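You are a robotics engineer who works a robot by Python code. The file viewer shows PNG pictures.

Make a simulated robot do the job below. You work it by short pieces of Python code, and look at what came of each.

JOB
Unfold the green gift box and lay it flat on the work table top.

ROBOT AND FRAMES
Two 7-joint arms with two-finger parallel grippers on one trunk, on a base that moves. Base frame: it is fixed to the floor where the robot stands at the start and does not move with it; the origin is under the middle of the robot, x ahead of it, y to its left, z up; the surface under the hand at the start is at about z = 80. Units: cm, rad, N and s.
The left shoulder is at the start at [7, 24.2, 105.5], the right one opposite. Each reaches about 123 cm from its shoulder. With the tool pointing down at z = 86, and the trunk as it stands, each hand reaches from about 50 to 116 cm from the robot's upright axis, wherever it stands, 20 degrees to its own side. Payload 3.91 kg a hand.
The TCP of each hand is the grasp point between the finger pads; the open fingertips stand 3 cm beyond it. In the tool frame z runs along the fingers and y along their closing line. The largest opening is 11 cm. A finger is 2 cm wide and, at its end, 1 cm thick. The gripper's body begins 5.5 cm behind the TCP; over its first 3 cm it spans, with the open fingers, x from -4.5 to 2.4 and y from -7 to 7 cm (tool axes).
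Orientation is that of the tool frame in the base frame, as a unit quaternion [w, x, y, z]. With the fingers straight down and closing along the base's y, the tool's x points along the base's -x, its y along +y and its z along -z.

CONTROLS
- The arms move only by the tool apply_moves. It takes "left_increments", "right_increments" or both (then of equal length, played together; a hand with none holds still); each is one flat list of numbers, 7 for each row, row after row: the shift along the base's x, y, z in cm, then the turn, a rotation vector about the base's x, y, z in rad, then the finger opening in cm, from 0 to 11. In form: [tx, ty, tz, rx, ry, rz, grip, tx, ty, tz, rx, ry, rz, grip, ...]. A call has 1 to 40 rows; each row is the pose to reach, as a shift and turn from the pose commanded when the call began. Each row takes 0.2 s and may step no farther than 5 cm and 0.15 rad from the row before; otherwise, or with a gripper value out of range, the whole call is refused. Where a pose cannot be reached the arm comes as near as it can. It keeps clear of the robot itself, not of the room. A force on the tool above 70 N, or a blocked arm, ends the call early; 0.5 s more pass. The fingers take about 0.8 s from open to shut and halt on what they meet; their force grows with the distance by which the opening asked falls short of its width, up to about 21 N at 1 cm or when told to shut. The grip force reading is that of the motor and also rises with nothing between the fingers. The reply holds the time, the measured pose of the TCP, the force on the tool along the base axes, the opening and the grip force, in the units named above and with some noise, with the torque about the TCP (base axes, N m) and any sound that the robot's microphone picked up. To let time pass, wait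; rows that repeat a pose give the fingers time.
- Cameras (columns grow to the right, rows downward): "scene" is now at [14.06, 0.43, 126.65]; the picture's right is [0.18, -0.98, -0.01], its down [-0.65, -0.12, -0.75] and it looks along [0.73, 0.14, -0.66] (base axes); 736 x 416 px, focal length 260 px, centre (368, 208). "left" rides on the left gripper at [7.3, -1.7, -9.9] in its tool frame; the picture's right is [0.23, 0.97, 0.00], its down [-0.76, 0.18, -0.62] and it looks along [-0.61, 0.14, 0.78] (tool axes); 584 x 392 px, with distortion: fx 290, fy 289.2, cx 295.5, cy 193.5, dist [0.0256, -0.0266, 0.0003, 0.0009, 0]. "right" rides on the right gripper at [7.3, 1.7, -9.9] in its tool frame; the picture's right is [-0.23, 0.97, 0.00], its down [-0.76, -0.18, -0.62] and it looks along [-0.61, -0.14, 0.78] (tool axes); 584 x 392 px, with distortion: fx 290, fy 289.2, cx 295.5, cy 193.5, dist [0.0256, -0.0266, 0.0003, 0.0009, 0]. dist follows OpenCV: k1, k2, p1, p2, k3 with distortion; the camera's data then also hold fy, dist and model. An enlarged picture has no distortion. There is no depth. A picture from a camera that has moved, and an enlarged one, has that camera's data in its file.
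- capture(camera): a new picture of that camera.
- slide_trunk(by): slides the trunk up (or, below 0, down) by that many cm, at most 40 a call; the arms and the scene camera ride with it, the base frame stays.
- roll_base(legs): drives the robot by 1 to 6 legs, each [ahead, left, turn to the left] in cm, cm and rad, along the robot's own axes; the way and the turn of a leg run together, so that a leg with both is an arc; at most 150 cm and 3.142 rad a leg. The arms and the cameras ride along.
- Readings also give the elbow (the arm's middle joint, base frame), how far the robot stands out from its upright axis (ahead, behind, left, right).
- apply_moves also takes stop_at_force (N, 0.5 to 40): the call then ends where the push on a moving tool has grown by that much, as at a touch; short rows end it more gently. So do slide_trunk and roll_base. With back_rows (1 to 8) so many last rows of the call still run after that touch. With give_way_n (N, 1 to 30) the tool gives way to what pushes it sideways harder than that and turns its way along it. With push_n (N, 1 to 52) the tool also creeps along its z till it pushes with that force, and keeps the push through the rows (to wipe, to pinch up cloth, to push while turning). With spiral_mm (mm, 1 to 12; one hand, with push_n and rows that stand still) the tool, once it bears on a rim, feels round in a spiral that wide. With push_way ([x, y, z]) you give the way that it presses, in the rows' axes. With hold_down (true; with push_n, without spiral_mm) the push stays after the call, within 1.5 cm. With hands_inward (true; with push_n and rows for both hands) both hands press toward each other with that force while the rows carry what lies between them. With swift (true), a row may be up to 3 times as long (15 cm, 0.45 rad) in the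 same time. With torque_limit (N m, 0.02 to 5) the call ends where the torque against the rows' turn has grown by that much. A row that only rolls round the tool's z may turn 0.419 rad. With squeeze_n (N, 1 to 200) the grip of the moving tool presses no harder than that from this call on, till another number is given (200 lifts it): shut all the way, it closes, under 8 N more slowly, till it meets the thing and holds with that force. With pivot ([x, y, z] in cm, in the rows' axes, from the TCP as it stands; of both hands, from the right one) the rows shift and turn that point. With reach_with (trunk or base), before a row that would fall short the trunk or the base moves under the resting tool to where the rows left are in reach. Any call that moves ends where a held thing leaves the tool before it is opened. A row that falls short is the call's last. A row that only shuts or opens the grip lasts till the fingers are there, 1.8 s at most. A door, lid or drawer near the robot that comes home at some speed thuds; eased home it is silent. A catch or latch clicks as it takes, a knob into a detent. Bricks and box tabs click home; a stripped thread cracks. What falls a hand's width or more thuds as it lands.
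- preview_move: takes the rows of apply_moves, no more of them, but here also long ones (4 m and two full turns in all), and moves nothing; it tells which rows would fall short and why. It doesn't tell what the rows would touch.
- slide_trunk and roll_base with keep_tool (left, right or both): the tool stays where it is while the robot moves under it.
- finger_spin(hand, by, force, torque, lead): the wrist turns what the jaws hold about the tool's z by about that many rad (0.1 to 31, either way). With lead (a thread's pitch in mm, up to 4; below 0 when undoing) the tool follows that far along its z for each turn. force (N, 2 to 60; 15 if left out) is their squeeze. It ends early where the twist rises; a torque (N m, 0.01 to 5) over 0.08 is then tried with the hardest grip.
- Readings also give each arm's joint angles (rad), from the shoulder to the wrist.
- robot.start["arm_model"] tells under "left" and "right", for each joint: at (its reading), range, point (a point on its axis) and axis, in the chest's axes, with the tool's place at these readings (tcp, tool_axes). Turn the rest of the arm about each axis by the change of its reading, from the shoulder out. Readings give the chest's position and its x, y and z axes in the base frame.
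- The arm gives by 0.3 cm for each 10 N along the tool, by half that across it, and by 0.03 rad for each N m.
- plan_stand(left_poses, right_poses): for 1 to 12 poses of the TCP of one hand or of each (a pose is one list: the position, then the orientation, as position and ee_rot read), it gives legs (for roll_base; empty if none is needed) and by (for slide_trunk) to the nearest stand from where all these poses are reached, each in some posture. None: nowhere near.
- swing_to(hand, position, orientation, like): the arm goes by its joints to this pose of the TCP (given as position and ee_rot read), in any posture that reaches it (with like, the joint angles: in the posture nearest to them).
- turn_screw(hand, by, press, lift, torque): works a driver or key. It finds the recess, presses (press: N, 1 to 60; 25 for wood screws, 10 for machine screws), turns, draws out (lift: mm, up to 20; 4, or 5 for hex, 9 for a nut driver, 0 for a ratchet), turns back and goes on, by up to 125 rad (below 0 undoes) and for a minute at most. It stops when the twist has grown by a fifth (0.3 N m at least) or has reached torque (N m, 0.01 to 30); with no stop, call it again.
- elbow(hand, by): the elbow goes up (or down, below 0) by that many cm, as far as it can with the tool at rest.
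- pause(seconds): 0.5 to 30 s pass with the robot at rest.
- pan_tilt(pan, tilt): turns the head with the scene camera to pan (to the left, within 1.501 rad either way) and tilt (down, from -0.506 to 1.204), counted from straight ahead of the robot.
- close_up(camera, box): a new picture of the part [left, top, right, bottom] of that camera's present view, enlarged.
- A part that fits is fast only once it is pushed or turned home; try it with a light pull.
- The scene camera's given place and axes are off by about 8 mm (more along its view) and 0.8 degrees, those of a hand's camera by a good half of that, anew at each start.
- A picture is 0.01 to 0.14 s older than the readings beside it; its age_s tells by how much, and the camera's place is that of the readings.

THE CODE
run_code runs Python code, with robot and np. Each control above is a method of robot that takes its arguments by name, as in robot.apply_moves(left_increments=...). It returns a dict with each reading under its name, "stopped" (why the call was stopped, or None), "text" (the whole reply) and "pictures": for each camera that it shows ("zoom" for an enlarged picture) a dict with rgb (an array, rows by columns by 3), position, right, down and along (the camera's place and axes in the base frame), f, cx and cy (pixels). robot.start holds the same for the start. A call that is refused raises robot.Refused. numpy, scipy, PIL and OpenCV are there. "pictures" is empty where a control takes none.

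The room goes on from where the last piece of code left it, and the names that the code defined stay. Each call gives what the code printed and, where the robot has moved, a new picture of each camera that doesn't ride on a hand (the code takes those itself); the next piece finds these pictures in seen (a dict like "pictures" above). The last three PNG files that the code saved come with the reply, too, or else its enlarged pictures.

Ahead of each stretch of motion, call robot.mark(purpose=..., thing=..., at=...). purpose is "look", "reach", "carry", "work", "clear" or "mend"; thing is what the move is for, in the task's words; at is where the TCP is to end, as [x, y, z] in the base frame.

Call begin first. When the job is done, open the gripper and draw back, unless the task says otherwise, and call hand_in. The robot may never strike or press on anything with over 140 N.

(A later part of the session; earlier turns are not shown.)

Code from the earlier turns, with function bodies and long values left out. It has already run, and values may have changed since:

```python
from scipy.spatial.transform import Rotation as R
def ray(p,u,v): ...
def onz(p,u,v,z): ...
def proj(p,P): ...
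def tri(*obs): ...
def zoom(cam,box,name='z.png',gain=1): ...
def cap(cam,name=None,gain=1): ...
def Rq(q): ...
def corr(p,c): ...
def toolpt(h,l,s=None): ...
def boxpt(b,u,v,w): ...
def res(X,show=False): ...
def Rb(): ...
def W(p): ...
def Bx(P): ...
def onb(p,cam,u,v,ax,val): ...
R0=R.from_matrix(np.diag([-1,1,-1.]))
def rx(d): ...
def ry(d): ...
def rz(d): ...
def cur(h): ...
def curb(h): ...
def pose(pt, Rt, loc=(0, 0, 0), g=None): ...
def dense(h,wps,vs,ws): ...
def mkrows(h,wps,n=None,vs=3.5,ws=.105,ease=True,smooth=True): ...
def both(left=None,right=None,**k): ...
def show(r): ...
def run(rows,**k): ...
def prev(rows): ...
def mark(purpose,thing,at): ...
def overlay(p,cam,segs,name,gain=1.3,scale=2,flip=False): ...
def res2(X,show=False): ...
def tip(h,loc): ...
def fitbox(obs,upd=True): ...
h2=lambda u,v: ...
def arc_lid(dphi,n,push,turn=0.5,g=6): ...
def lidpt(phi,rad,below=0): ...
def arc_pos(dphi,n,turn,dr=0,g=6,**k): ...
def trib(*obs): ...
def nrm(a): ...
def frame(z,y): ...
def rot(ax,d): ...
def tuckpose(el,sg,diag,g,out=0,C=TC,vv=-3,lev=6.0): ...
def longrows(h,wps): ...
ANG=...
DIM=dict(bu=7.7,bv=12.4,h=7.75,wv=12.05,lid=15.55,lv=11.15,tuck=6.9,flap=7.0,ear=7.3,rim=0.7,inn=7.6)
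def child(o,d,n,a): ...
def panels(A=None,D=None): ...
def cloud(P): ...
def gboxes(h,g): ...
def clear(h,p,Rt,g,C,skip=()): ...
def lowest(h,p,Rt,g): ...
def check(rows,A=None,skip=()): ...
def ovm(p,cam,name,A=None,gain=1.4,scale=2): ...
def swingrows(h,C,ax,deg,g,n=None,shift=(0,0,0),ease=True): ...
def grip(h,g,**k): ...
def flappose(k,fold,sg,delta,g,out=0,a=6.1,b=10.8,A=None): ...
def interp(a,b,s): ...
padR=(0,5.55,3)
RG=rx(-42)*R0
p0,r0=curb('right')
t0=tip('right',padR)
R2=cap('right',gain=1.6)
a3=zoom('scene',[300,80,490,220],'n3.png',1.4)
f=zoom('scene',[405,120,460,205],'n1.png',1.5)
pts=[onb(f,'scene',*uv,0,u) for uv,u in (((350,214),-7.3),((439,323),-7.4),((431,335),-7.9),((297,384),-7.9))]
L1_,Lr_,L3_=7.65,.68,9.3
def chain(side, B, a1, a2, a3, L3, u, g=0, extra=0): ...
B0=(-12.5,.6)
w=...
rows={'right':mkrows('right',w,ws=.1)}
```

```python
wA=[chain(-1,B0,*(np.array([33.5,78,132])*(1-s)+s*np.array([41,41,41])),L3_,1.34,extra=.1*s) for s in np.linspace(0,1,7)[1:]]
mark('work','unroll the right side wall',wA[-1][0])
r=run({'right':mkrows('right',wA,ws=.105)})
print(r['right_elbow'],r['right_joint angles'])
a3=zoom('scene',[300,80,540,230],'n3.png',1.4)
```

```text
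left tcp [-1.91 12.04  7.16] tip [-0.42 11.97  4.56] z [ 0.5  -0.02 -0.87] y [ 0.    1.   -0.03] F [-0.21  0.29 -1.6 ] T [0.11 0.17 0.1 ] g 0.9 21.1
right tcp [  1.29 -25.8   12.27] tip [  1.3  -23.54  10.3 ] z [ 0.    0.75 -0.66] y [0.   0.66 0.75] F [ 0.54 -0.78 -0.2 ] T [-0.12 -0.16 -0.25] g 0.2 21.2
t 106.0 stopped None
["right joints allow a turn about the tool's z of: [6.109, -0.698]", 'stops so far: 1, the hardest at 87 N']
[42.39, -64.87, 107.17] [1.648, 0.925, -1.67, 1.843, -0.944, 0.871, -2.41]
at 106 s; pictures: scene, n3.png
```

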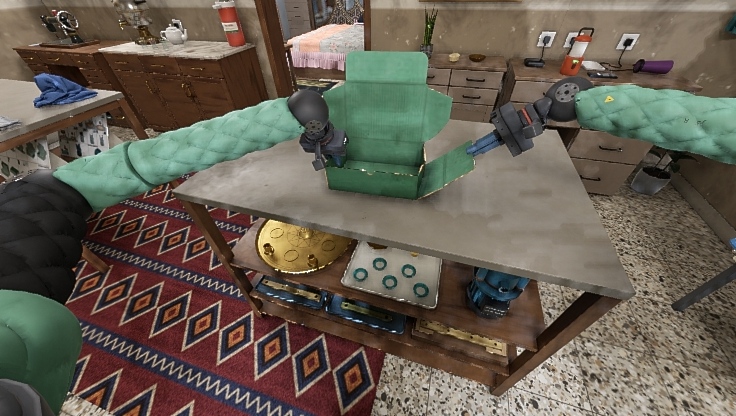

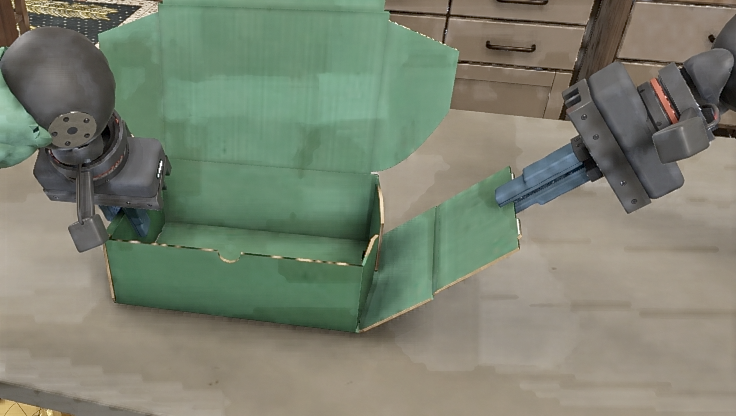

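```python
wB=[chain(-1,B0,41,41-15*s,41-30*s,L3_,1.34,extra=.15) for s in (.33,.67,1)]
mark('work','unroll the right side wall',wB[-1][0])
r=run({'right':mkrows('right',wB,ws=.105)})
print(r['right_elbow'],r['right_joint angles'])
a3=zoom('scene',[300,80,540,230],'n3.png',1.4);f=zoom('scene',[405,140,495,205],'n1.png',1.5);R2=cap('right',gain=1.6)
```

```text
left tcp [-2.   12.04  7.19] tip [-0.49 11.98  4.59] z [ 0.5  -0.02 -0.86] y [ 0.    1.   -0.02] F [ 0.24  1.21 -1.4 ] T [0.26 0.05 0.08] g 0.9 21.2
right tcp [  1.32 -28.24   7.77] tip [  1.3  -25.29   7.21] z [-0.01  0.98 -0.19] y [-0.    0.19  0.98] F [-0.13 -1.51  0.  ] T [-0.07  0.02 -0.07] g 0.19 21.3
t 107.8 stopped None
["right joints allow a turn about the tool's z of: [6.283, -0.524]", 'stops so far: 1, the hardest at 87 N']
[37.53, -67.41, 92.45] [1.155, 0.984, -1.272, 1.798, -0.515, 0.771, -2.934]
at 108 s; pictures: scene, n3.png, n1.png, right.png
```

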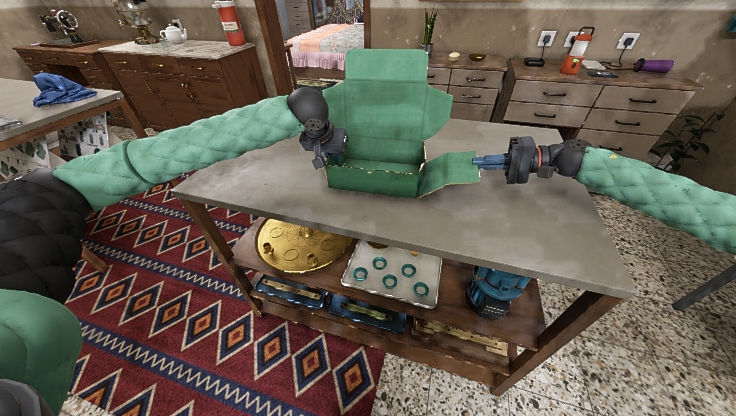

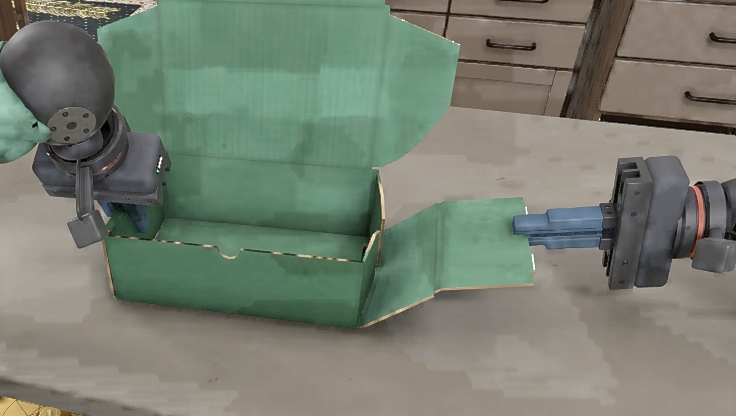

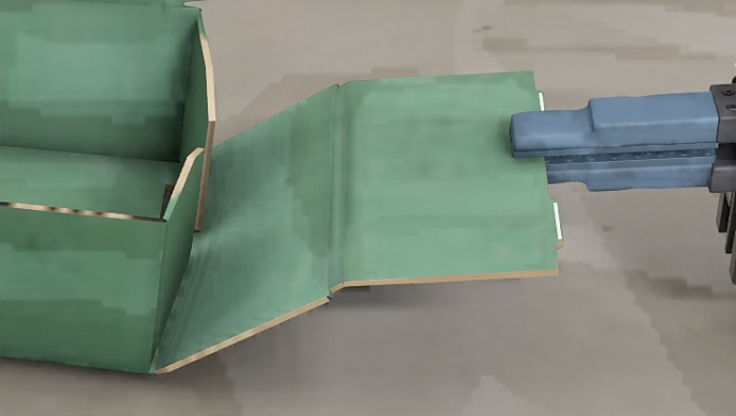

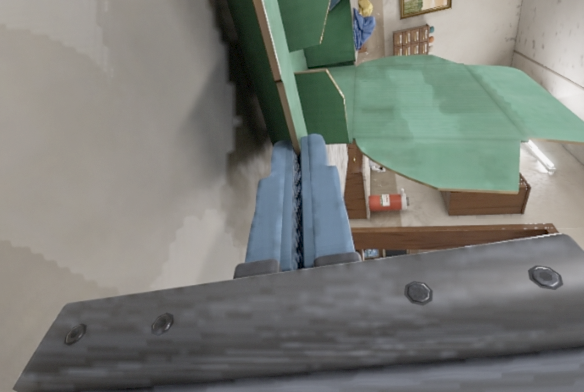

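```python
f2_=zoom('scene',[432,178,456,192],'n1.png',1.5)
pts=[onb(f,'scene',*uv,0,u) for uv,u in (((558,272),-7.3),((346,286),-7.4),((331,293),-7.5))]+[onb(f,'scene',*uv,0,u) for uv,u in (((328,300),-7.9),((157,372),-7.9))]
for p in pts: print(p)
for a,b in zip(pts[:-1],pts[1:]): d=a-b;print(np.hypot(d[1],d[2]),np.degrees(np.arctan2(d[2],-d[1])))
print('lid',onb(R2,'right',*(355,140),1,-11.2),onb(R2,'right',*(521,141),1,-11.2),onb(R2,'right',*(518,191),1,-18.1),onb(R2,'right',*(440,188),1,-18.1))
```

```text
[ -7.3  -26.5    7.59]
[ -7.4  -19.21   5.88]
[ -7.5  -18.71   5.54]
[ -7.9  -18.61   5.49]
[ -7.9  -12.58   0.83]
7.493443356271152 13.125329713509036
0.6046249295302232 34.22397961781353
0.10736808170931175 28.985448430670914
7.621748609860597 37.712981991665025
lid [  8.89 -11.2    8.52] [ 10.81 -11.2   22.74] [ 10.67 -18.1   20.25] [  9.97 -18.1   15.06]
at 108 s; pictures: n1.png
```

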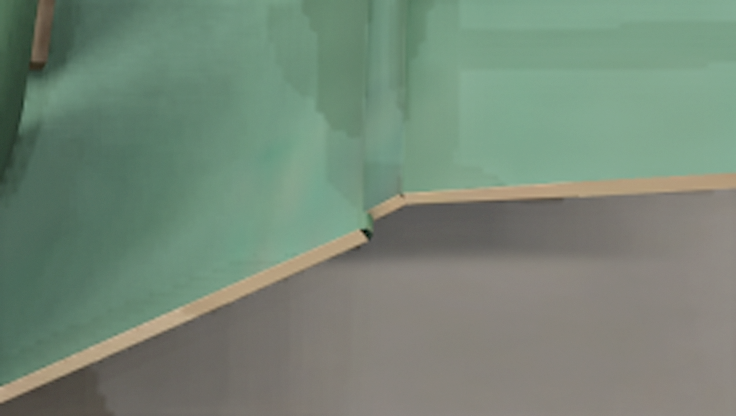

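```python
n=9
PV=np.array([0,12.3,.15]);Bnow=np.array([0,-12.55,.75])
wl=[];wr=[];pl,rl=curb('left')
for s in np.linspace(0,1,5)[1:]:
    Q=rx(-12.5*s);Bc=PV+Q.apply(Bnow-PV)
    wl.append(pose(PV+Q.apply(pl-PV),Q*rl,(0,0,0),0))
    a=np.array([39,39,11])*(1-s)+s*np.array([-1,14,10])
    wr.append(chain(-1,Bc[1:],*a,L3_,1.34,extra=.15))
print(Bc,Bx(wr[-1][0]),Bx(chain(-1,Bnow[1:],39,39,11,L3_,1.34,extra=.15)[0]))
rows=both(wl,wr,n=n) if 0 else {'left':mkrows('left',wl,n=n),'right':mkrows('right',wr,n=n)}
check({'right':rows['right']},A=dict(oR=41,rR=-15,iR=-15),skip=('oR','rR','iR'));_=prev(rows)
```

```text
[  0.   -11.83   6.11] [  1.34 -29.45   7.79] [  1.34 -28.3    7.8 ]
right 9 rows; clearance [11.34, 11.43, 11.54, 11.67, 11.82, 11.96, 12.11, 12.19, 12.11] (11.34, 'flapR', 'finger') lowest (1.85, 'body')
every row is in reach
at 108 s; pictures: scene
```

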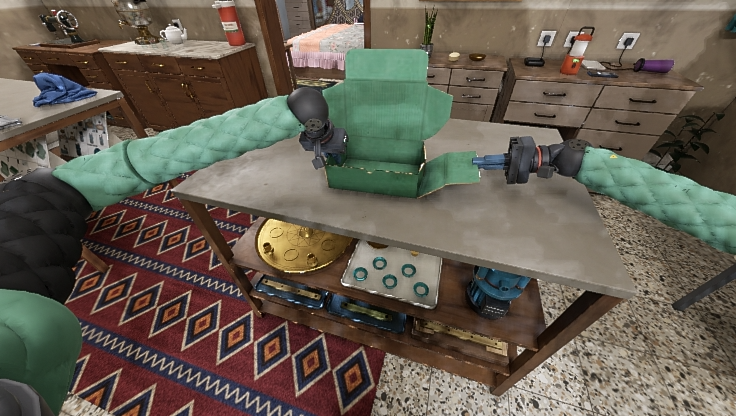

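```python
mark('work','bend the right side wall past flat at its foot',wr[-1][0])
r=run(rows)
print(r['right_elbow'],r['right_joint angles'])
a3=zoom('scene',[280,60,540,230],'n3.png',1.4);f=zoom('scene',[400,135,500,205],'n1.png',1.5);L2=cap('left',gain=1.6)
```

```text
left tcp [-1.97 13.49  7.1 ] tip [-0.45 12.87  4.59] z [ 0.51 -0.21 -0.84] y [ 0.    0.97 -0.24] F [-0.36  1.18 -0.9 ] T [0.32 0.1  0.05] g 0.91 21.1
right tcp [  1.46 -29.41   7.74] tip [  1.44 -26.46   7.22] z [-0.01  0.98 -0.17] y [-0.    0.17  0.98] F [ 0.16 -1.19  0.9 ] T [ 0.02 -0.04  0.05] g 0.2 20.9
t 110.0 stopped None
["left joints allow a turn about the tool's z of: [4.189, -2.618]", "right joints allow a turn about the tool's z of: [6.283, -0.524]", 'stops so far: 1, the hardest at 87 N']
[36.22, -66.91, 88.32] [1.0, 0.963, -1.07, 1.789, -0.628, 0.84, -2.857]
at 110 s; pictures: scene, n3.png, n1.png, left.png
```

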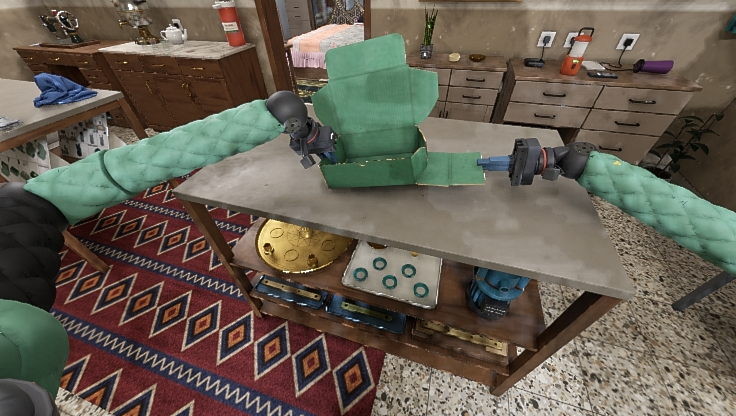

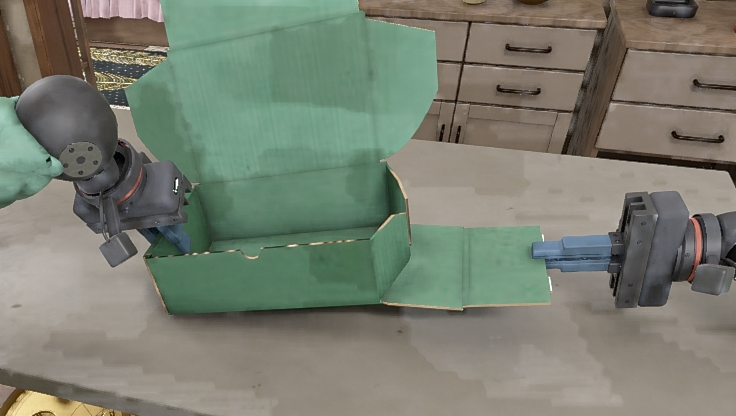

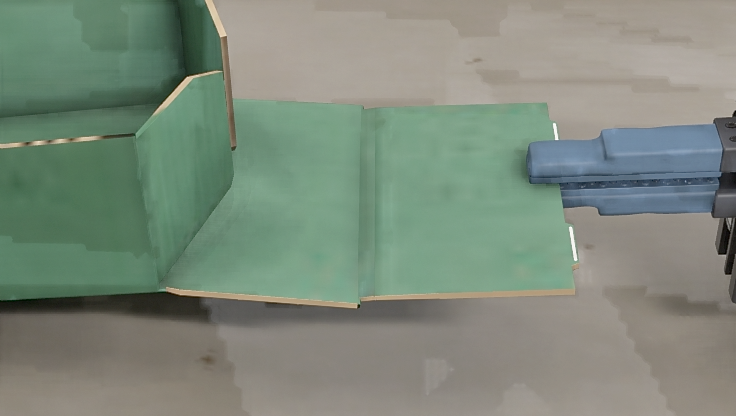

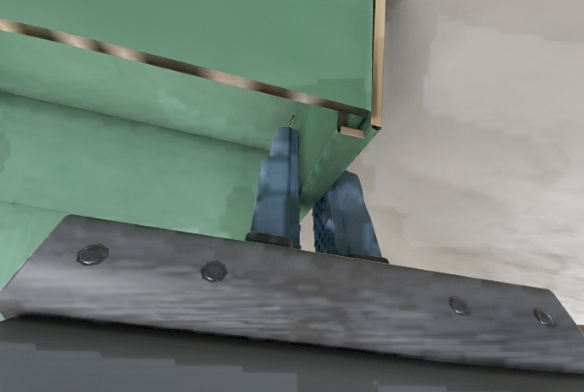

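```python
pts=[onb(f,'scene',*uv,0,u) for uv,u in (((574,292),-7.3),((374,297),-7.4))]+[onb(f,'scene',*uv,0,u) for uv,u in (((357,305),-7.9),((165,290),-7.9))]+[onb(a3,'scene',170,313,0,-7.9)]
for p in pts: print(p)
for a,b in zip(pts[:-1],pts[1:]): d=a-b;print(np.hypot(d[1],d[2]),np.degrees(np.arctan2(d[2],-d[1])))
```

```text
[ -7.3  -27.67   7.54]
[ -7.4  -20.22   6.2 ]
[ -7.9  -19.57   6.06]
[ -7.9  -11.78   5.63]
[-7.9  11.95  0.54]
7.568517508907358 10.15150723550398
0.6630610038352501 12.218932588192157
7.804300665070296 3.176355561651376
24.265188797129145 12.102756860000921
at 110 s; pictures: none, as the robot has not moved
```

```python
ANG.update(oR=4,rR=8,iR=-6,eFR=80,eBR=80)
def RE(side,tilt): return rx(-side*tilt)*rz(-90)*R0
pl,rl=curb('left');pr,rr=curb('right')
Q=rx(13.6);pd=PV+Q.apply(pl-PV);print(pd,(Q*rl).apply([0,0,1]))
n=27
wr=[pose(pr+[0,-1.8,.7],rr,(0,0,0),2.5),pose(pr+[0,-3,4],rx(-12)*rr,(0,0,0),3),pose((.5,-24,15),interp(rr,RE(-1,15),.55),(0,0,0),3),pose((0,-10.5,11),RE(-1,15),(0,0,3),3)]
rowsR=mkrows('right',wr)
n=len(rowsR)
rl_=mkrows('left',[pose(PV+rx(6.8).apply(pl-PV),rx(6.8)*rl,(0,0,0),0),pose([pd[0],pd[1],7.05],Q*rl,(0,0,0),0)],n=7)
rowsL=np.r_[np.zeros((3,7)),rl_,np.tile(rl_[-1],(n-10,1))]
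rows={'left':rowsL,'right':rowsR}
check({'right':rowsR});_=prev(rows)
```

```text
[-1.97 11.82  7.18] [ 0.51 -0.   -0.86]
right 24 rows; clearance [4.15, 4.58, 5.87, 6.94, 7.38, 7.74, 8.04, 8.29, 8.55, 8.84, 8.45, 7.66, 6.95, 6.37, 5.93, 5.64, 5.36, 5.01, 4.12, 3.45, 3.01, 2.73, 2.62, 2.63] (2.62, 'flapR', 'body') lowest (2.26, 'body')
every row is in reach
at 110 s; pictures: scene
```

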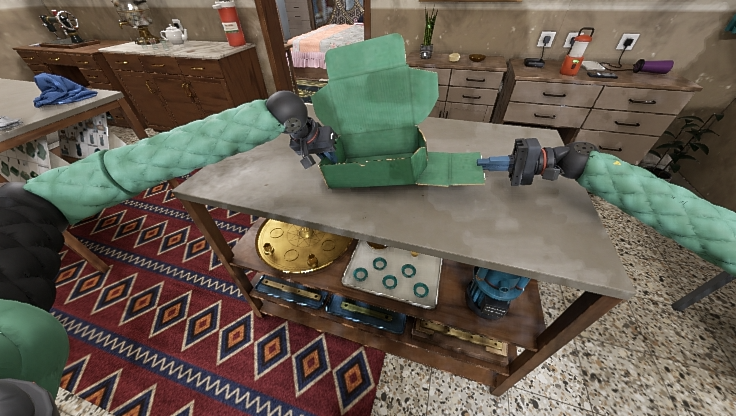

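```python
mark('clear','right side wall',cur('right')[0]+rowsR[3,:3])
r=grip('right',2.2)
rowsR=mkrows('right',wr);n=len(rowsR)
rows={'left':np.r_[np.zeros((2,7)),rl_,np.tile(rl_[-1],(n-9,1))],'right':rowsR}
mark('reach','right corner flaps of the green gift box',wr[-1][0])
r=run(rows)
R2=cap('right',gain=1.5);a3=zoom('scene',[280,80,540,240],'n3.png',1.4)
ovm(R2,'right','o2.png',gain=1.6);ovm(a3,'scene','o3.png')
```

```text
left tcp [-2.08 13.55  7.17] tip [-0.56 12.93  4.66] z [ 0.51 -0.21 -0.84] y [ 0.    0.97 -0.24] F [ 0.1  0.1 -1.1] T [0.19 0.06 0.06] g 0.91 21.1
right tcp [  1.45 -29.2    7.76] tip [  1.47 -26.25   7.23] z [ 0.01  0.98 -0.17] y [-0.    0.17  0.98] F [-0.2  -0.11  0.6 ] T [0. 0. 0.] g 2.21 0.4
t 111.3 stopped None
["right joints allow a turn about the tool's z of: [6.283, -0.524]", 'stops so far: 1, the hardest at 87 N']
left tcp [-1.95 11.91  6.99] tip [-0.43 11.88  4.4 ] z [ 0.5  -0.01 -0.86] y [ 0.    1.   -0.01] F [ 0.67  0.73 -0.5 ] T [ 0.2   0.08 -0.03] g 0.9 20.7
right tcp [ -0.1  -11.54  13.95] tip [ -0.09 -10.75  11.05] z [ 0.    0.26 -0.96] y [ 1. -0.  0.] F [-0.29 -0.21  1.2 ] T [ 0.01  0.   -0.02] g 3.03 0.2
t 116.6 stopped None
["left joints allow a turn about the tool's z of: [4.189, -2.443]", "right joints allow a turn about the tool's z of: [3.84, -2.618]", 'stops so far: 1, the hardest at 87 N']
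at 117 s; pictures: scene, n3.png, o2.png, o3.png
```

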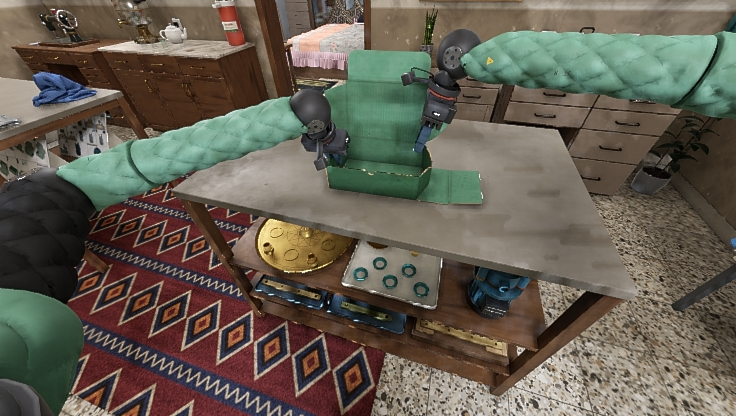

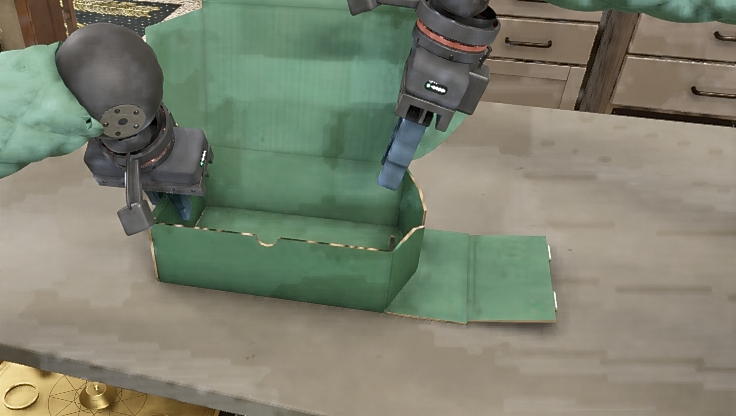

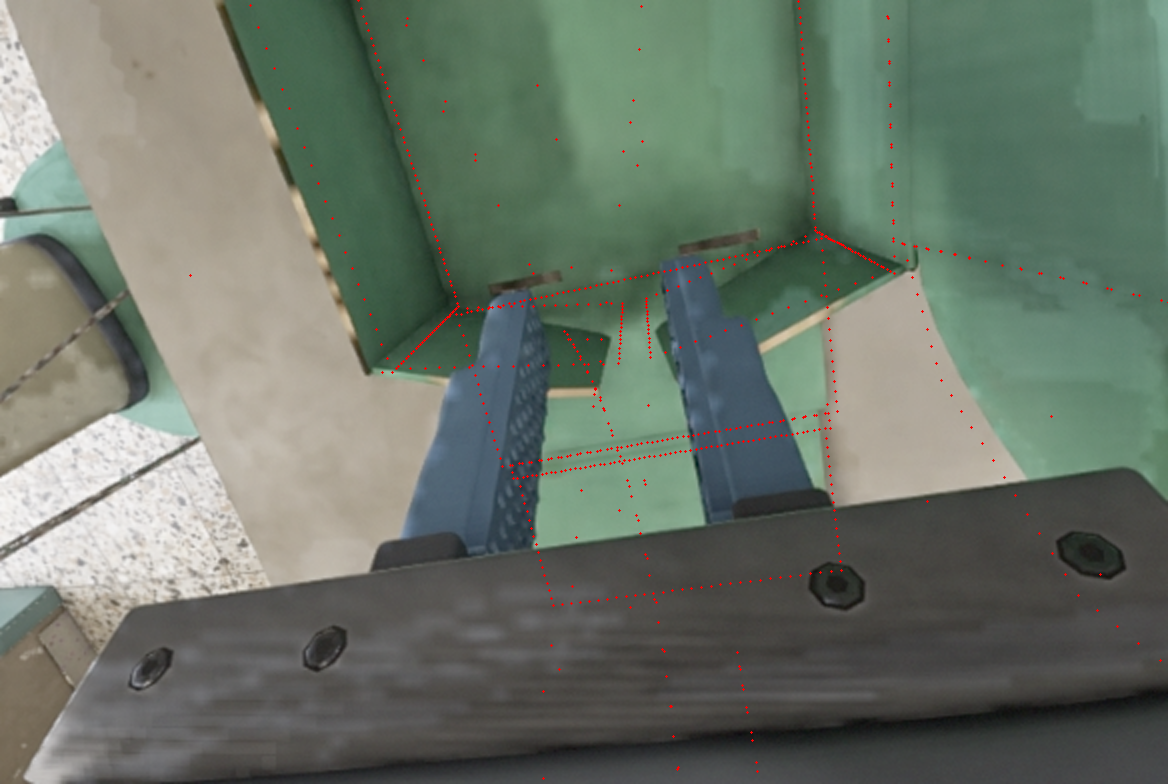

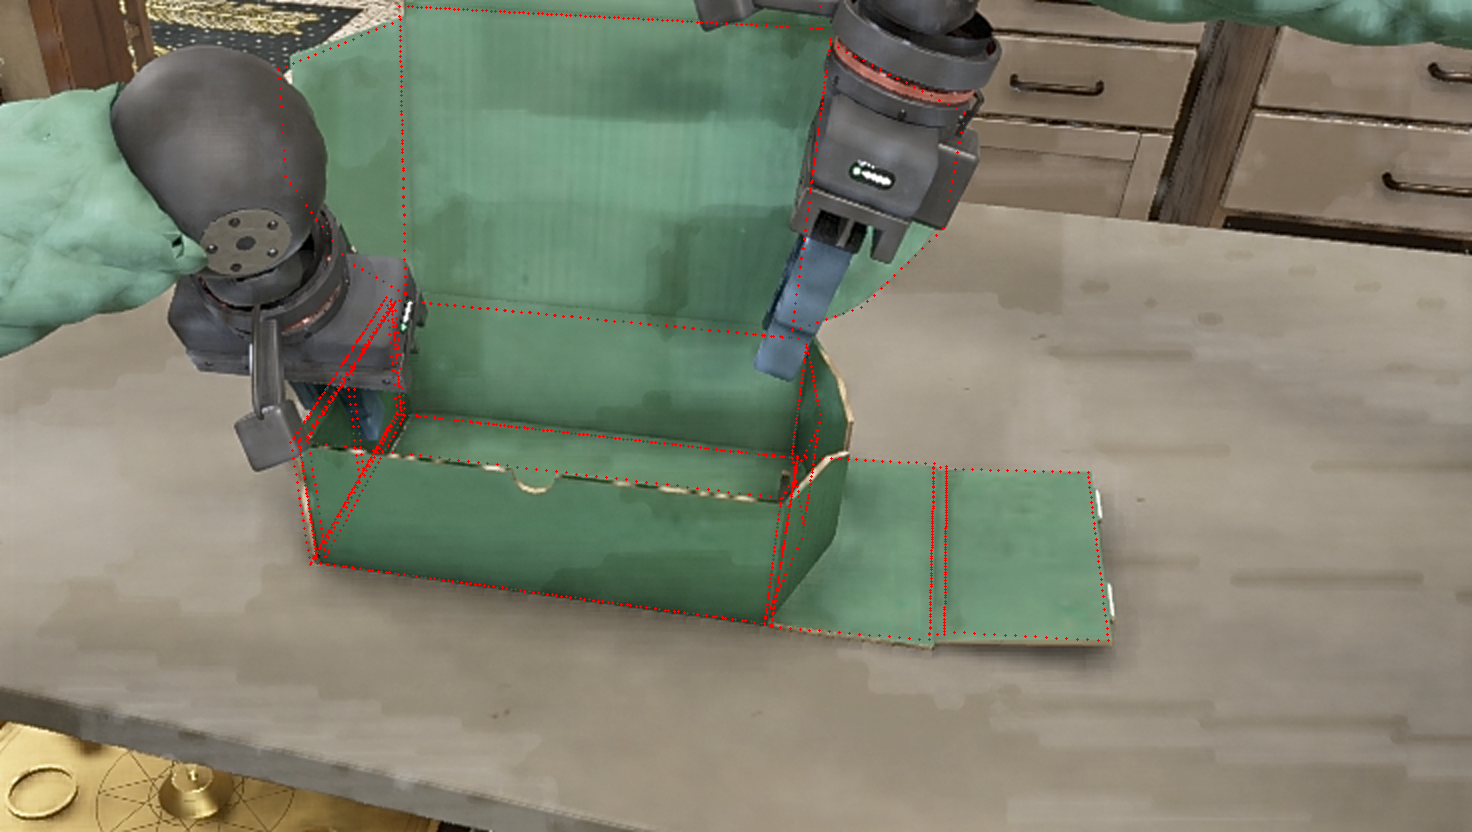

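```python
print(trib((R2,'right',*h2(602,394)),(a3,'scene',*h2(848,454))),trib((R2,'right',*h2(611,338)),(a3,'scene',*h2(835,535))))
print('top crease F',trib((R2,'right',*h2(367,374)),(a3,'scene',*h2(787,503))),'B',onb(R2,'right',*h2(915,268),2,7.9))
print(onb(a3,'scene',*h2(828,457),2,7.7),onb(R2,'right',*h2(762,349),2,7.7),onb(R2,'right',*h2(656,333),2,2))
print(onb(a3,'scene',*h2(934,646),0,-7.9),onb(a3,'scene',*h2(1110,643),0,-7.3))
```

```text
(array([ -1.38, -14.85,   6.56]), array([0.13, 0.13])) (array([ -1.19, -14.77,   1.28]), array([0.26, 0.26]))
top crease F (array([ -8.44, -12.15,   8.06]), array([0.24, 0.24])) B [  8.25 -12.02   7.9 ]
[ -3.52 -13.98   7.7 ] [  3.91 -13.68   7.7 ] [  0.7  -14.43   2.  ]
[ -7.9  -20.43   0.3 ] [ -7.3  -28.45   1.46]
at 117 s; pictures: none, as the robot has not moved
```

```python
ANG.update(oR=1.5,rR=9,iR=-2,eFR=68,eBR=68,front=86,back=86,lid=-6,flapR=0);DIM['ear']=7.4
_pan=panels
def panels(A=None,D=None):
    P=_pan(A,D)
    for k in ('eFL','eFR','eBL','eBR'):
        p=P[k];p['poly']=np.array([(0,.35),(5.4,.35),(7.4,1.2),(7.4,6.3),(5.4,7.6),(0,7.7)]);p['pts']=np.array([p['o']+a*p['d']+b*p['e'] for a,b in p['poly']])
    return P
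def simflap(h,rr,keys,A=None):
    p0,r0=cur(h);st_={k:{**ANG,**(A or {})}[k] for k in keys};out=[]
    for r in rr:
        p=Bx(p0+r[:3]);Rt=Rb().inv()*R.from_rotvec(r[3:6])*r0
        for k in keys:
            while st_[k]>-60:
                Pn=panels({**(A or {}),k:st_[k]})
                if clear(h,p,Rt,r[6],cloud({k:Pn[k]}))[0]>.13: break
                st_[k]-=2
        out.append([st_[k] for k in keys])
    print(np.array(out).T)
def earpath(side):
    return [pose((u,side*v,z),RE(side,t),(0,0,3),g) for u,v,z,t,g in ((0,11.2,6.0,15,2),(0,12.3,4.5,16,2),(0,13.6,4.5,22,3.8),(0,15.0,4.5,29,7),(0,16.6,4.5,35,11),(2.8,17.2,4.5,35,11),(-2.8,17.2,4.5,35,11),(-1,17.2,4.5,35,9))]
w=earpath(-1)
rows={'right':mkrows('right',w,vs=1.3,ease=False)}
check(rows,skip=('eFR','eBR'));simflap('right',rows['right'],('eFR','eBR'))
```

```text
right 18 rows; clearance [2.83, 2.57, 2.35, 2.16, 2.02, 1.99, 2.04, 2.11, 2.47, 3.11, 2.52, 2.49, 2.5, 3.08, 3.65, 3.65, 3.65, 3.65] (1.99, 'flapR', 'body') lowest (3.93, 'finger')
[[ 68  68  68  68  68  60  46  30  14   6   6   6   6   6  -4 -18 -18 -18]
 [ 68  68  68  68  68  60  46  30  14   4  -8 -20 -20 -20 -20 -20 -20 -20]]
at 117 s; pictures: none, as the robot has not moved
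```

```python
rows={'right':mkrows('right',w,vs=1.3,ease=False,n=23)}
mark('work','swing the two right corner flaps out flat',w[-1][0])
r=run(rows)
R2=cap('right',gain=1.5);a3=zoom('scene',[280,80,540,240],'n3.png',1.4)
ovm(R2,'right','o2.png',gain=1.6,A=dict(eFR=0,eBR=0))
```

```text
left tcp [-1.97 11.89  6.99] tip [-0.45 11.87  4.4 ] z [ 0.51 -0.01 -0.86] y [ 0.    1.   -0.01] F [ 0.52 -0.48 -1.3 ] T [0.15 0.06 0.03] g 0.9 21.4
right tcp [ -0.89 -18.8    6.95] tip [ -0.93 -17.09   4.49] z [-0.01  0.57 -0.82] y [ 1.    0.01 -0.01] F [0.49 0.22 0.5 ] T [-0.01 -0.01 -0.01] g 9.04 0.0
t 121.8 stopped None
["right joints allow a turn about the tool's z of: [4.189, -2.443]", 'stops so far: 1, the hardest at 87 N']
at 122 s; pictures: scene, right.png, n3.png, o2.png
```

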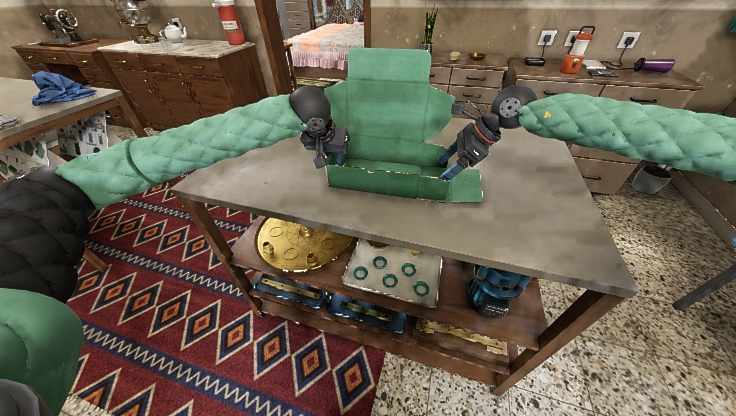

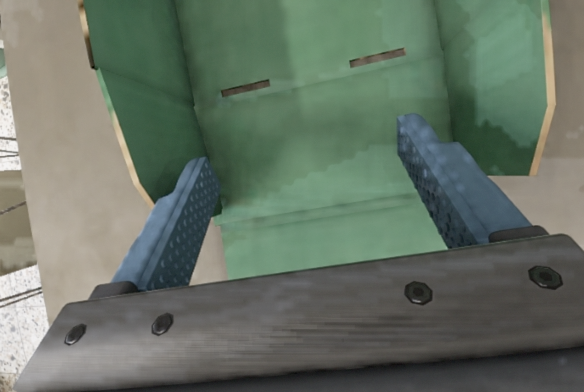

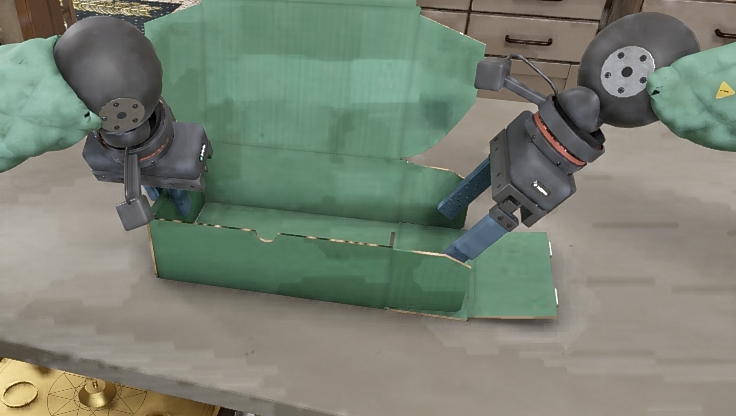

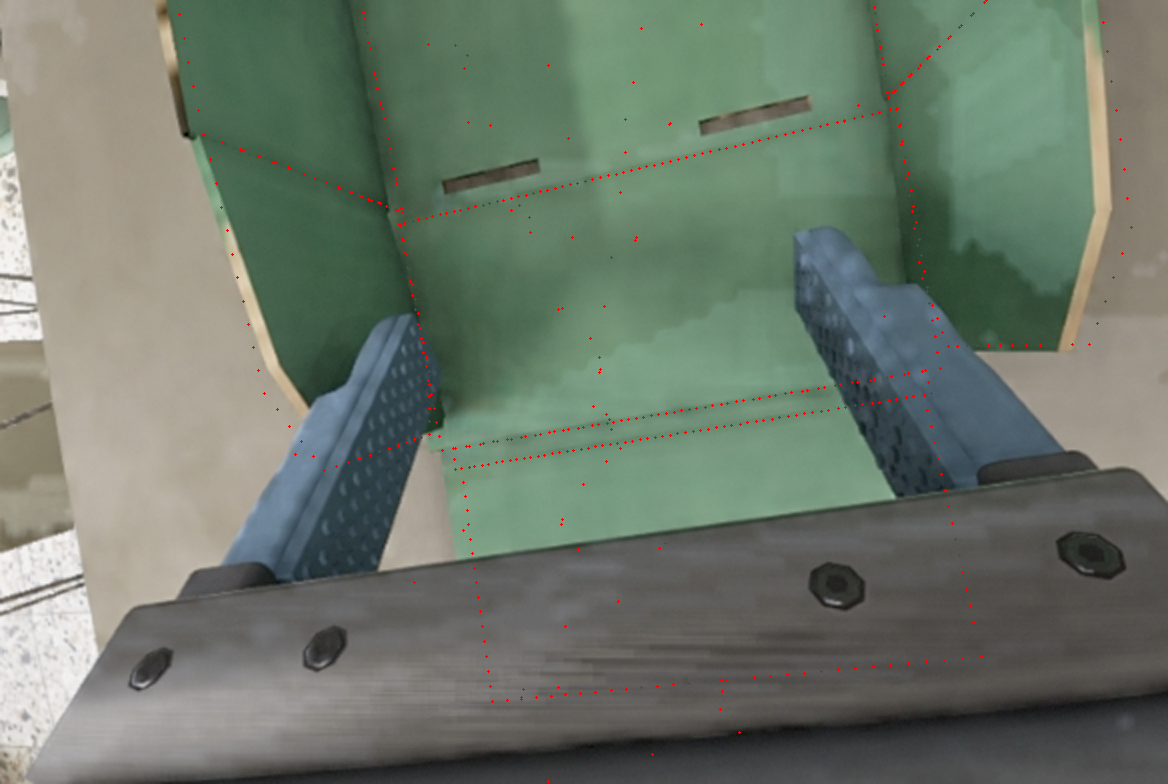

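```python
ANG.update(eFR=6,eBR=3)
vL=curb('left')[0][1];print(vL)
wr=[pose((0,-12.5,2.8),RE(-1,38),(0,0,3),8),pose((0,-9.5,1.05),RE(-1,40),(0,0,3),8)]
rows={'right':mkrows('right',wr,vs=1.8)};check(rows,skip=('base',))
mark('reach','floor of the green gift box',wr[-1][0])
r=run(rows)
mark('work','hold the floor of the green gift box down',cur('right')[0])
r=run({'right':np.tile([0,0,0,0,0,0,8],(4,1))},push_n=18,push_way=[0,0,-1],hold_down=True)
pl,rl=curb('left')
wl=[pose(pl+[0,0,.05],rl,(0,0,0),2.4),pose((0.3,vL+.05,6.8),R0,(0,0,3),2.2)]
rows={'left':mkrows('left',wl,vs=1.5)};check(rows)
mark('reach','rim of the left side wall',wl[-1][0])
r=run(rows)
L2=cap('left',gain=1.5);R2=cap('right',gain=1.5)
```

```text
11.890462523378487
right 7 rows; clearance [0.67, 1.15, 1.6, 1.56, 0.5, 0.33, 0.33] (0.33, 'eFR', 'body') lowest (0.41, 'finger')
left tcp [-1.98 11.92  6.99] tip [-0.45 11.9   4.4 ] z [ 0.51 -0.01 -0.86] y [ 0.    1.   -0.01] F [ 0.1  0.1 -1.2] T [ 0.11  0.02 -0.01] g 0.9 20.7
right tcp [  0.02 -11.48   3.32] tip [ 0.04 -9.55  1.02] z [ 0.01  0.64 -0.77] y [ 1.   -0.    0.01] F [-0.2  -0.11  0.7 ] T [-0.01 -0.01  0.01] g 8.03 0.0
t 124.0 stopped None
["right joints allow a turn about the tool's z of: [4.538, -2.443]", 'stops so far: 1, the hardest at 87 N']
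left tcp [-1.98 11.82  6.88] tip [-0.46 11.8   4.29] z [ 0.51 -0.01 -0.86] y [ 0.    1.   -0.01] F [ 0.98  0.35 -1.6 ] T [ 0.14 -0.04  0.06] g 0.9 21.1
right tcp [ -0.05 -11.38   3.09] tip [-0.04 -9.42  0.81] z [ 0.    0.65 -0.76] y [ 1.   -0.    0.01] F [ 1.93  1.49 18.  ] T [0.26 0.32 0.07] g 8.03 0.1
t 125.0 stopped None
["right joints allow a turn about the tool's z of: [4.538, -2.443]", 'stops so far: 1, the hardest at 87 N']
left 8 rows; clearance [0.26, 0.59, 0.59, 0.59, 0.6, 0.61, 0.62, 0.64] (0.26, 'oL', 'finger') lowest (3.8, 'finger')
left tcp [ 0.25 12.06  9.92] tip [ 0.24 12.05  6.92] z [-0. -0. -1.] y [-0.  1. -0.] F [-0.2   0.09  0.1 ] T [-0.01 -0.02  0.03] g 2.21 0.1
right tcp [ -0.05 -11.39   3.09] tip [-0.03 -9.43  0.81] z [ 0.    0.65 -0.76] y [ 1. -0.  0.] F [ 1.51  1.97 19.  ] T [ 0.27  0.26 -0.02] g 8.03 0.0
t 128.3 stopped None
["left joints allow a turn about the tool's z of: [3.84, -2.094]", 'stops so far: 1, the hardest at 87 N']
at 128 s; pictures: scene, left.png, right.png
```

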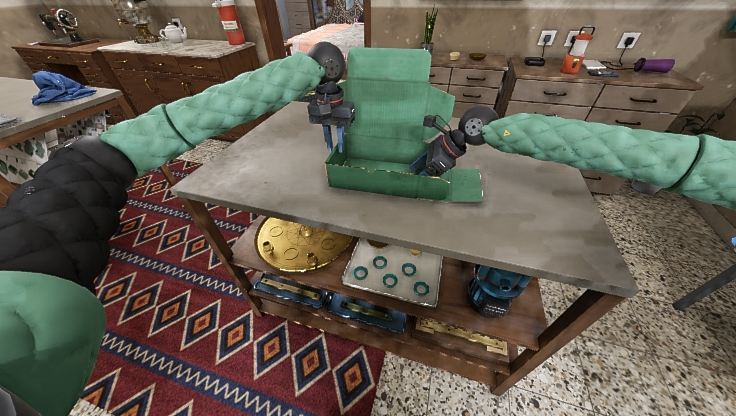

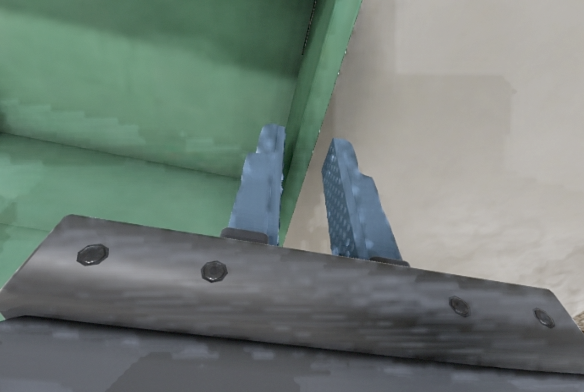

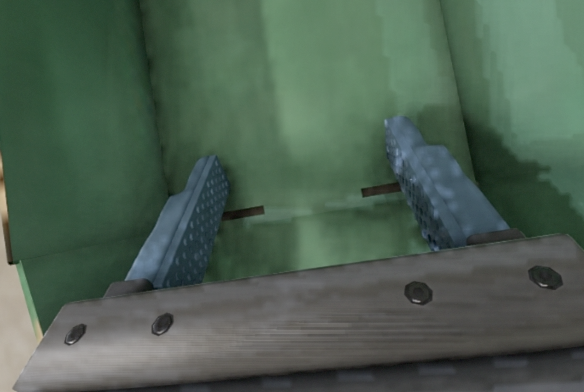

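```python
e1=zoom('left',[240,0,400,200],'n1.png',1.6);a3=zoom('scene',[305,120,375,200],'n3.png',1.5)
for uv in ((361,2),(337,2),(321,125),(301,125)): print(onb(L2,'left',*uv,2,7.9))
```

```text
[-6.24 12.37  7.9 ]
[-6.06 11.59  7.9 ]
[-1.69 12.34  7.9 ]
[-1.49 11.5   7.9 ]
at 128 s; pictures: n1.png, n3.png
```

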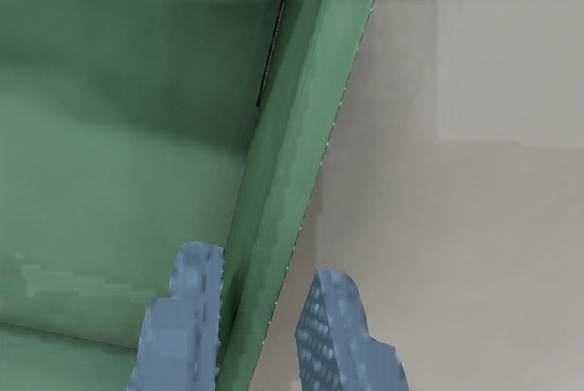

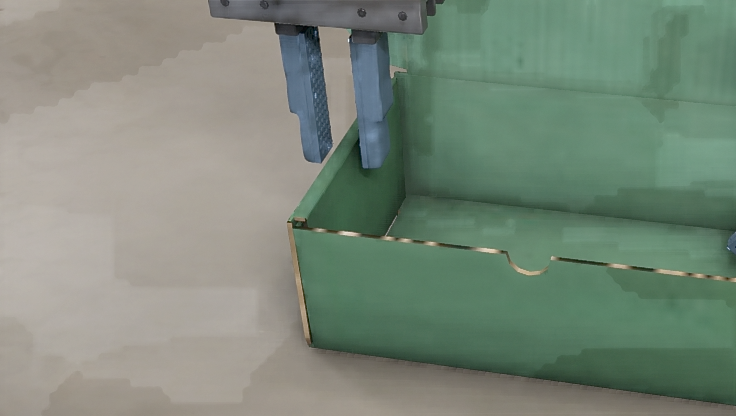

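```python
mark('work','twist the left wall at its rim to free the tabs',cur('left')[0])
r=run({'left':np.array([np.r_[Rb().apply([0,-.08,-.08]),0,0,0,0]]*2)},squeeze_n=20)
rows={'left':swingrows('left',[0,11.97,7.5],[1,0,0],-20,0,n=7,shift=(0,0,.1))}
r=run(rows,stop_at_force=15)
L2=cap('left',gain=1.5);e1=zoom('left',[240,0,400,200],'n1.png',1.6);a3=zoom('scene',[305,120,375,200],'n3.png',1.5)
```

```text
left tcp [ 0.37 11.77  9.8 ] tip [ 0.37 11.76  6.8 ] z [ 0. -0. -1.] y [-0.  1. -0.] F [ 0.49 -1.88  1.4 ] T [0.04 0.   0.01] g 0.91 21.0
right tcp [ -0.05 -11.39   3.09] tip [-0.03 -9.43  0.81] z [ 0.    0.65 -0.76] y [ 1. -0.  0.] F [ 2.45  1.22 18.2 ] T [0.31 0.3  0.06] g 8.03 0.0
t 128.8 stopped None
["left joints allow a turn about the tool's z of: [3.84, -2.094]", 'stops so far: 1, the hardest at 87 N']
left tcp [ 0.31 12.75  9.85] tip [ 0.3  11.74  7.02] z [-0.   -0.34 -0.94] y [-0.    0.94 -0.34] F [-0.5   2.18  0.1 ] T [ 0.31  0.1  -0.06] g 1.15 21.0
right tcp [ -0.05 -11.39   3.09] tip [-0.04 -9.43  0.81] z [ 0.    0.65 -0.76] y [1. 0. 0.] F [ 2.07  0.6  18.2 ] T [0.25 0.31 0.01] g 8.03 0.1
t 130.5 stopped None
["left joints allow a turn about the tool's z of: [3.84, -2.094]", 'stops so far: 1, the hardest at 87 N']
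at 131 s; pictures: scene, left.png, n1.png, n3.png
```

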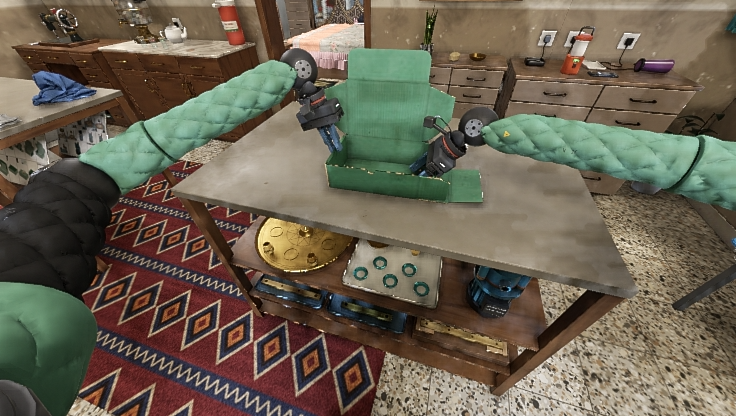

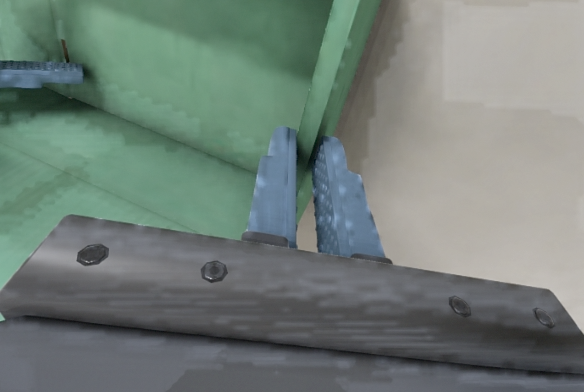

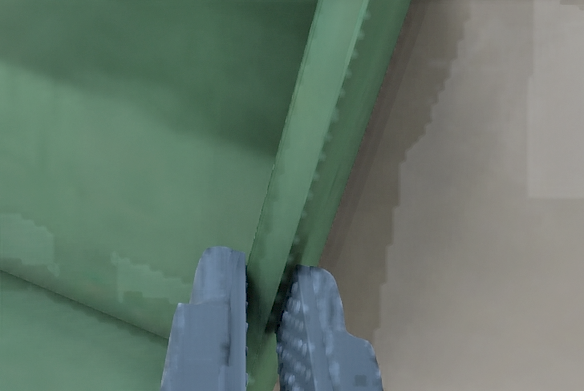

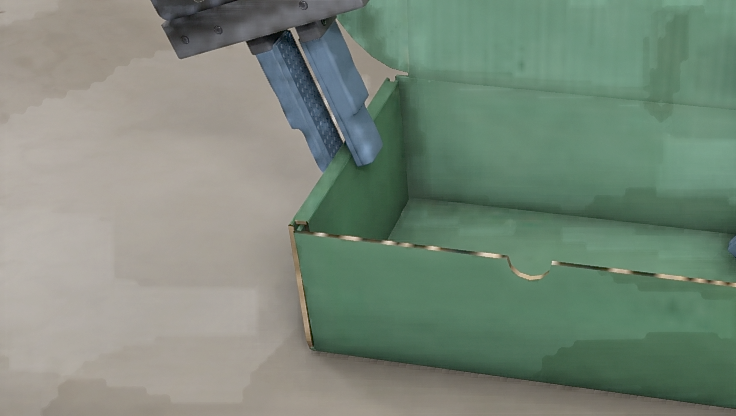

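```python
g1_=zoom('scene',[320,158,338,170],'n1.png',1.6);g2_=zoom('scene',[332,152,354,170],'n2.png',2.0);g3_=zoom('left',[280,0,400,80],'n3.png',1.6)
```

```text
at 131 s; pictures: n1.png, n2.png, n3.png
```

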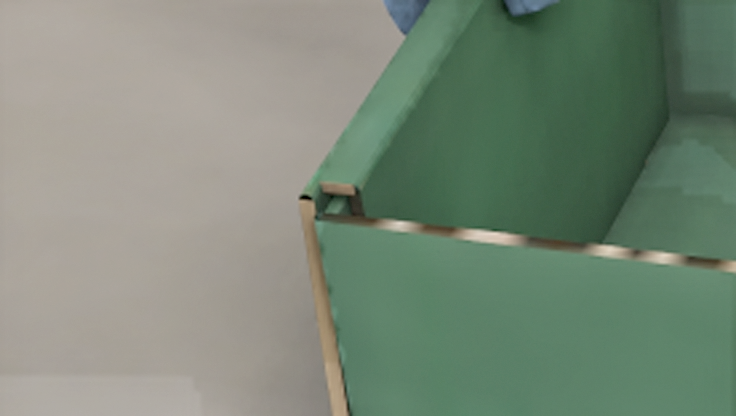

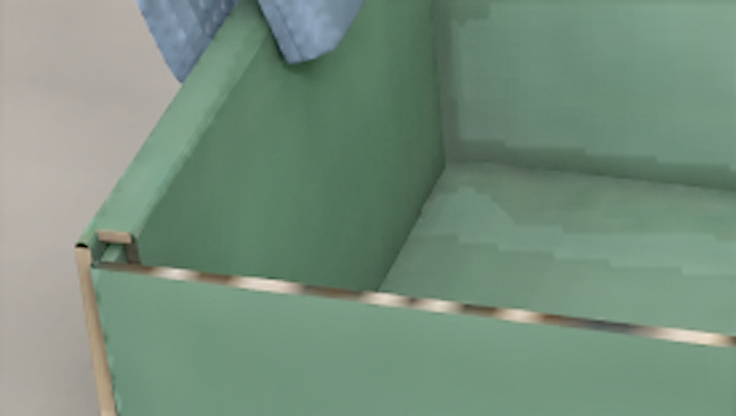

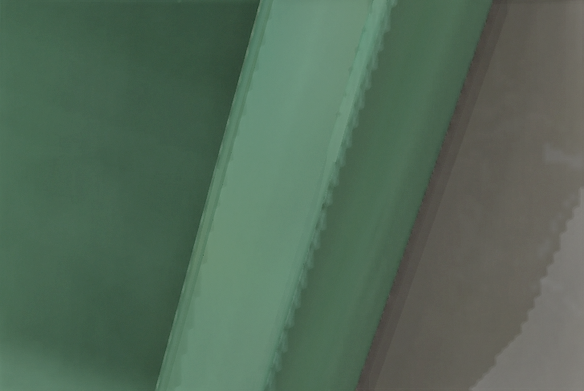

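```python
pl,rl=curb('left')
wl=[pose(pl,rl,(0,0,0),2.6),pose((0.3,11.95,7.0),R0,(0,0,3),2.6),pose((0.3,12.15,6.72),rx(28)*R0,(0,0,3),2.4)]
rows={'left':mkrows('left',wl,ws=.12)};check(rows)
mark('mend','pinch the left rim anew, leaning inward',wl[-1][0])
r=run(rows)
r=grip('left',0,squeeze_n=20)
wl=[pose((0.3,12.05,6.9),rx(14)*R0,(0,0,3),0),pose((0.3,11.95,7.08),R0,(0,0,3),0)]
mark('work','twist the left wall at its rim to free the tabs',wl[-1][0])
r=run({'left':mkrows('left',wl,ws=.1)},stop_at_force=15)
g1_=zoom('scene',[320,158,338,170],'n1.png',1.6);a3=zoom('scene',[305,120,375,200],'n3.png',1.5);e1=zoom('left',[240,0,400,200],'n2.png',1.6)
```

```text
left 10 rows; clearance [0.23, 0.7, 0.83, 0.83, 0.84, 0.79, 0.72, 0.63, 0.53, 0.43] (0.23, 'oL', 'finger') lowest (5.66, 'finger')
left tcp [ 0.21 10.71  9.24] tip [ 0.22 12.09  6.57] z [ 0.    0.46 -0.89] y [-0.    0.89  0.46] F [ 0.03 -0.7  -0.3 ] T [-0.01 -0.02 -0.02] g 2.46 0.0
right tcp [ -0.05 -11.39   3.09] tip [-0.04 -9.44  0.81] z [ 0.    0.65 -0.76] y [ 1. -0.  0.] F [-1.93  0.51 18.1 ] T [0.27 0.25 0.01] g 8.04 0.1
t 133.5 stopped None
["left joints allow a turn about the tool's z of: [4.014, -1.92]", 'stops so far: 1, the hardest at 87 N']
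left tcp [ 0.22 10.7   9.27] tip [ 0.24 12.07  6.6 ] z [ 0.01  0.46 -0.89] y [-0.    0.89  0.46] F [ 1.21 -0.24  1.  ] T [-0.13  0.09  0.01] g 1.4 21.0
right tcp [ -0.05 -11.39   3.09] tip [-0.04 -9.43  0.81] z [ 0.    0.65 -0.76] y [ 1. -0.  0.] F [-0.9   2.16 17.5 ] T [0.28 0.28 0.05] g 8.04 0.1
t 134.1 stopped None
["left joints allow a turn about the tool's z of: [4.014, -1.92]", 'stops so far: 1, the hardest at 87 N']
left tcp [ 0.37 11.9  10.  ] tip [ 0.34 11.92  7.  ] z [-0.01  0.01 -1.  ] y [0.01 1.   0.01] F [-0.43 -5.73 -4.9 ] T [-0.07 -0.04  0.03] g 0.88 21.0
right tcp [ -0.04 -11.37   3.09] tip [-0.02 -9.4   0.82] z [ 0.01  0.65 -0.76] y [ 1. -0.  0.] F [ 1.74  3.38 17.1 ] T [0.33 0.25 0.  ] g 8.04 0.0
t 135.9 stopped None
["left joints allow a turn about the tool's z of: [3.84, -2.094]", 'stops so far: 1, the hardest at 87 N']
at 136 s; pictures: scene, n1.png, n3.png, n2.png
```

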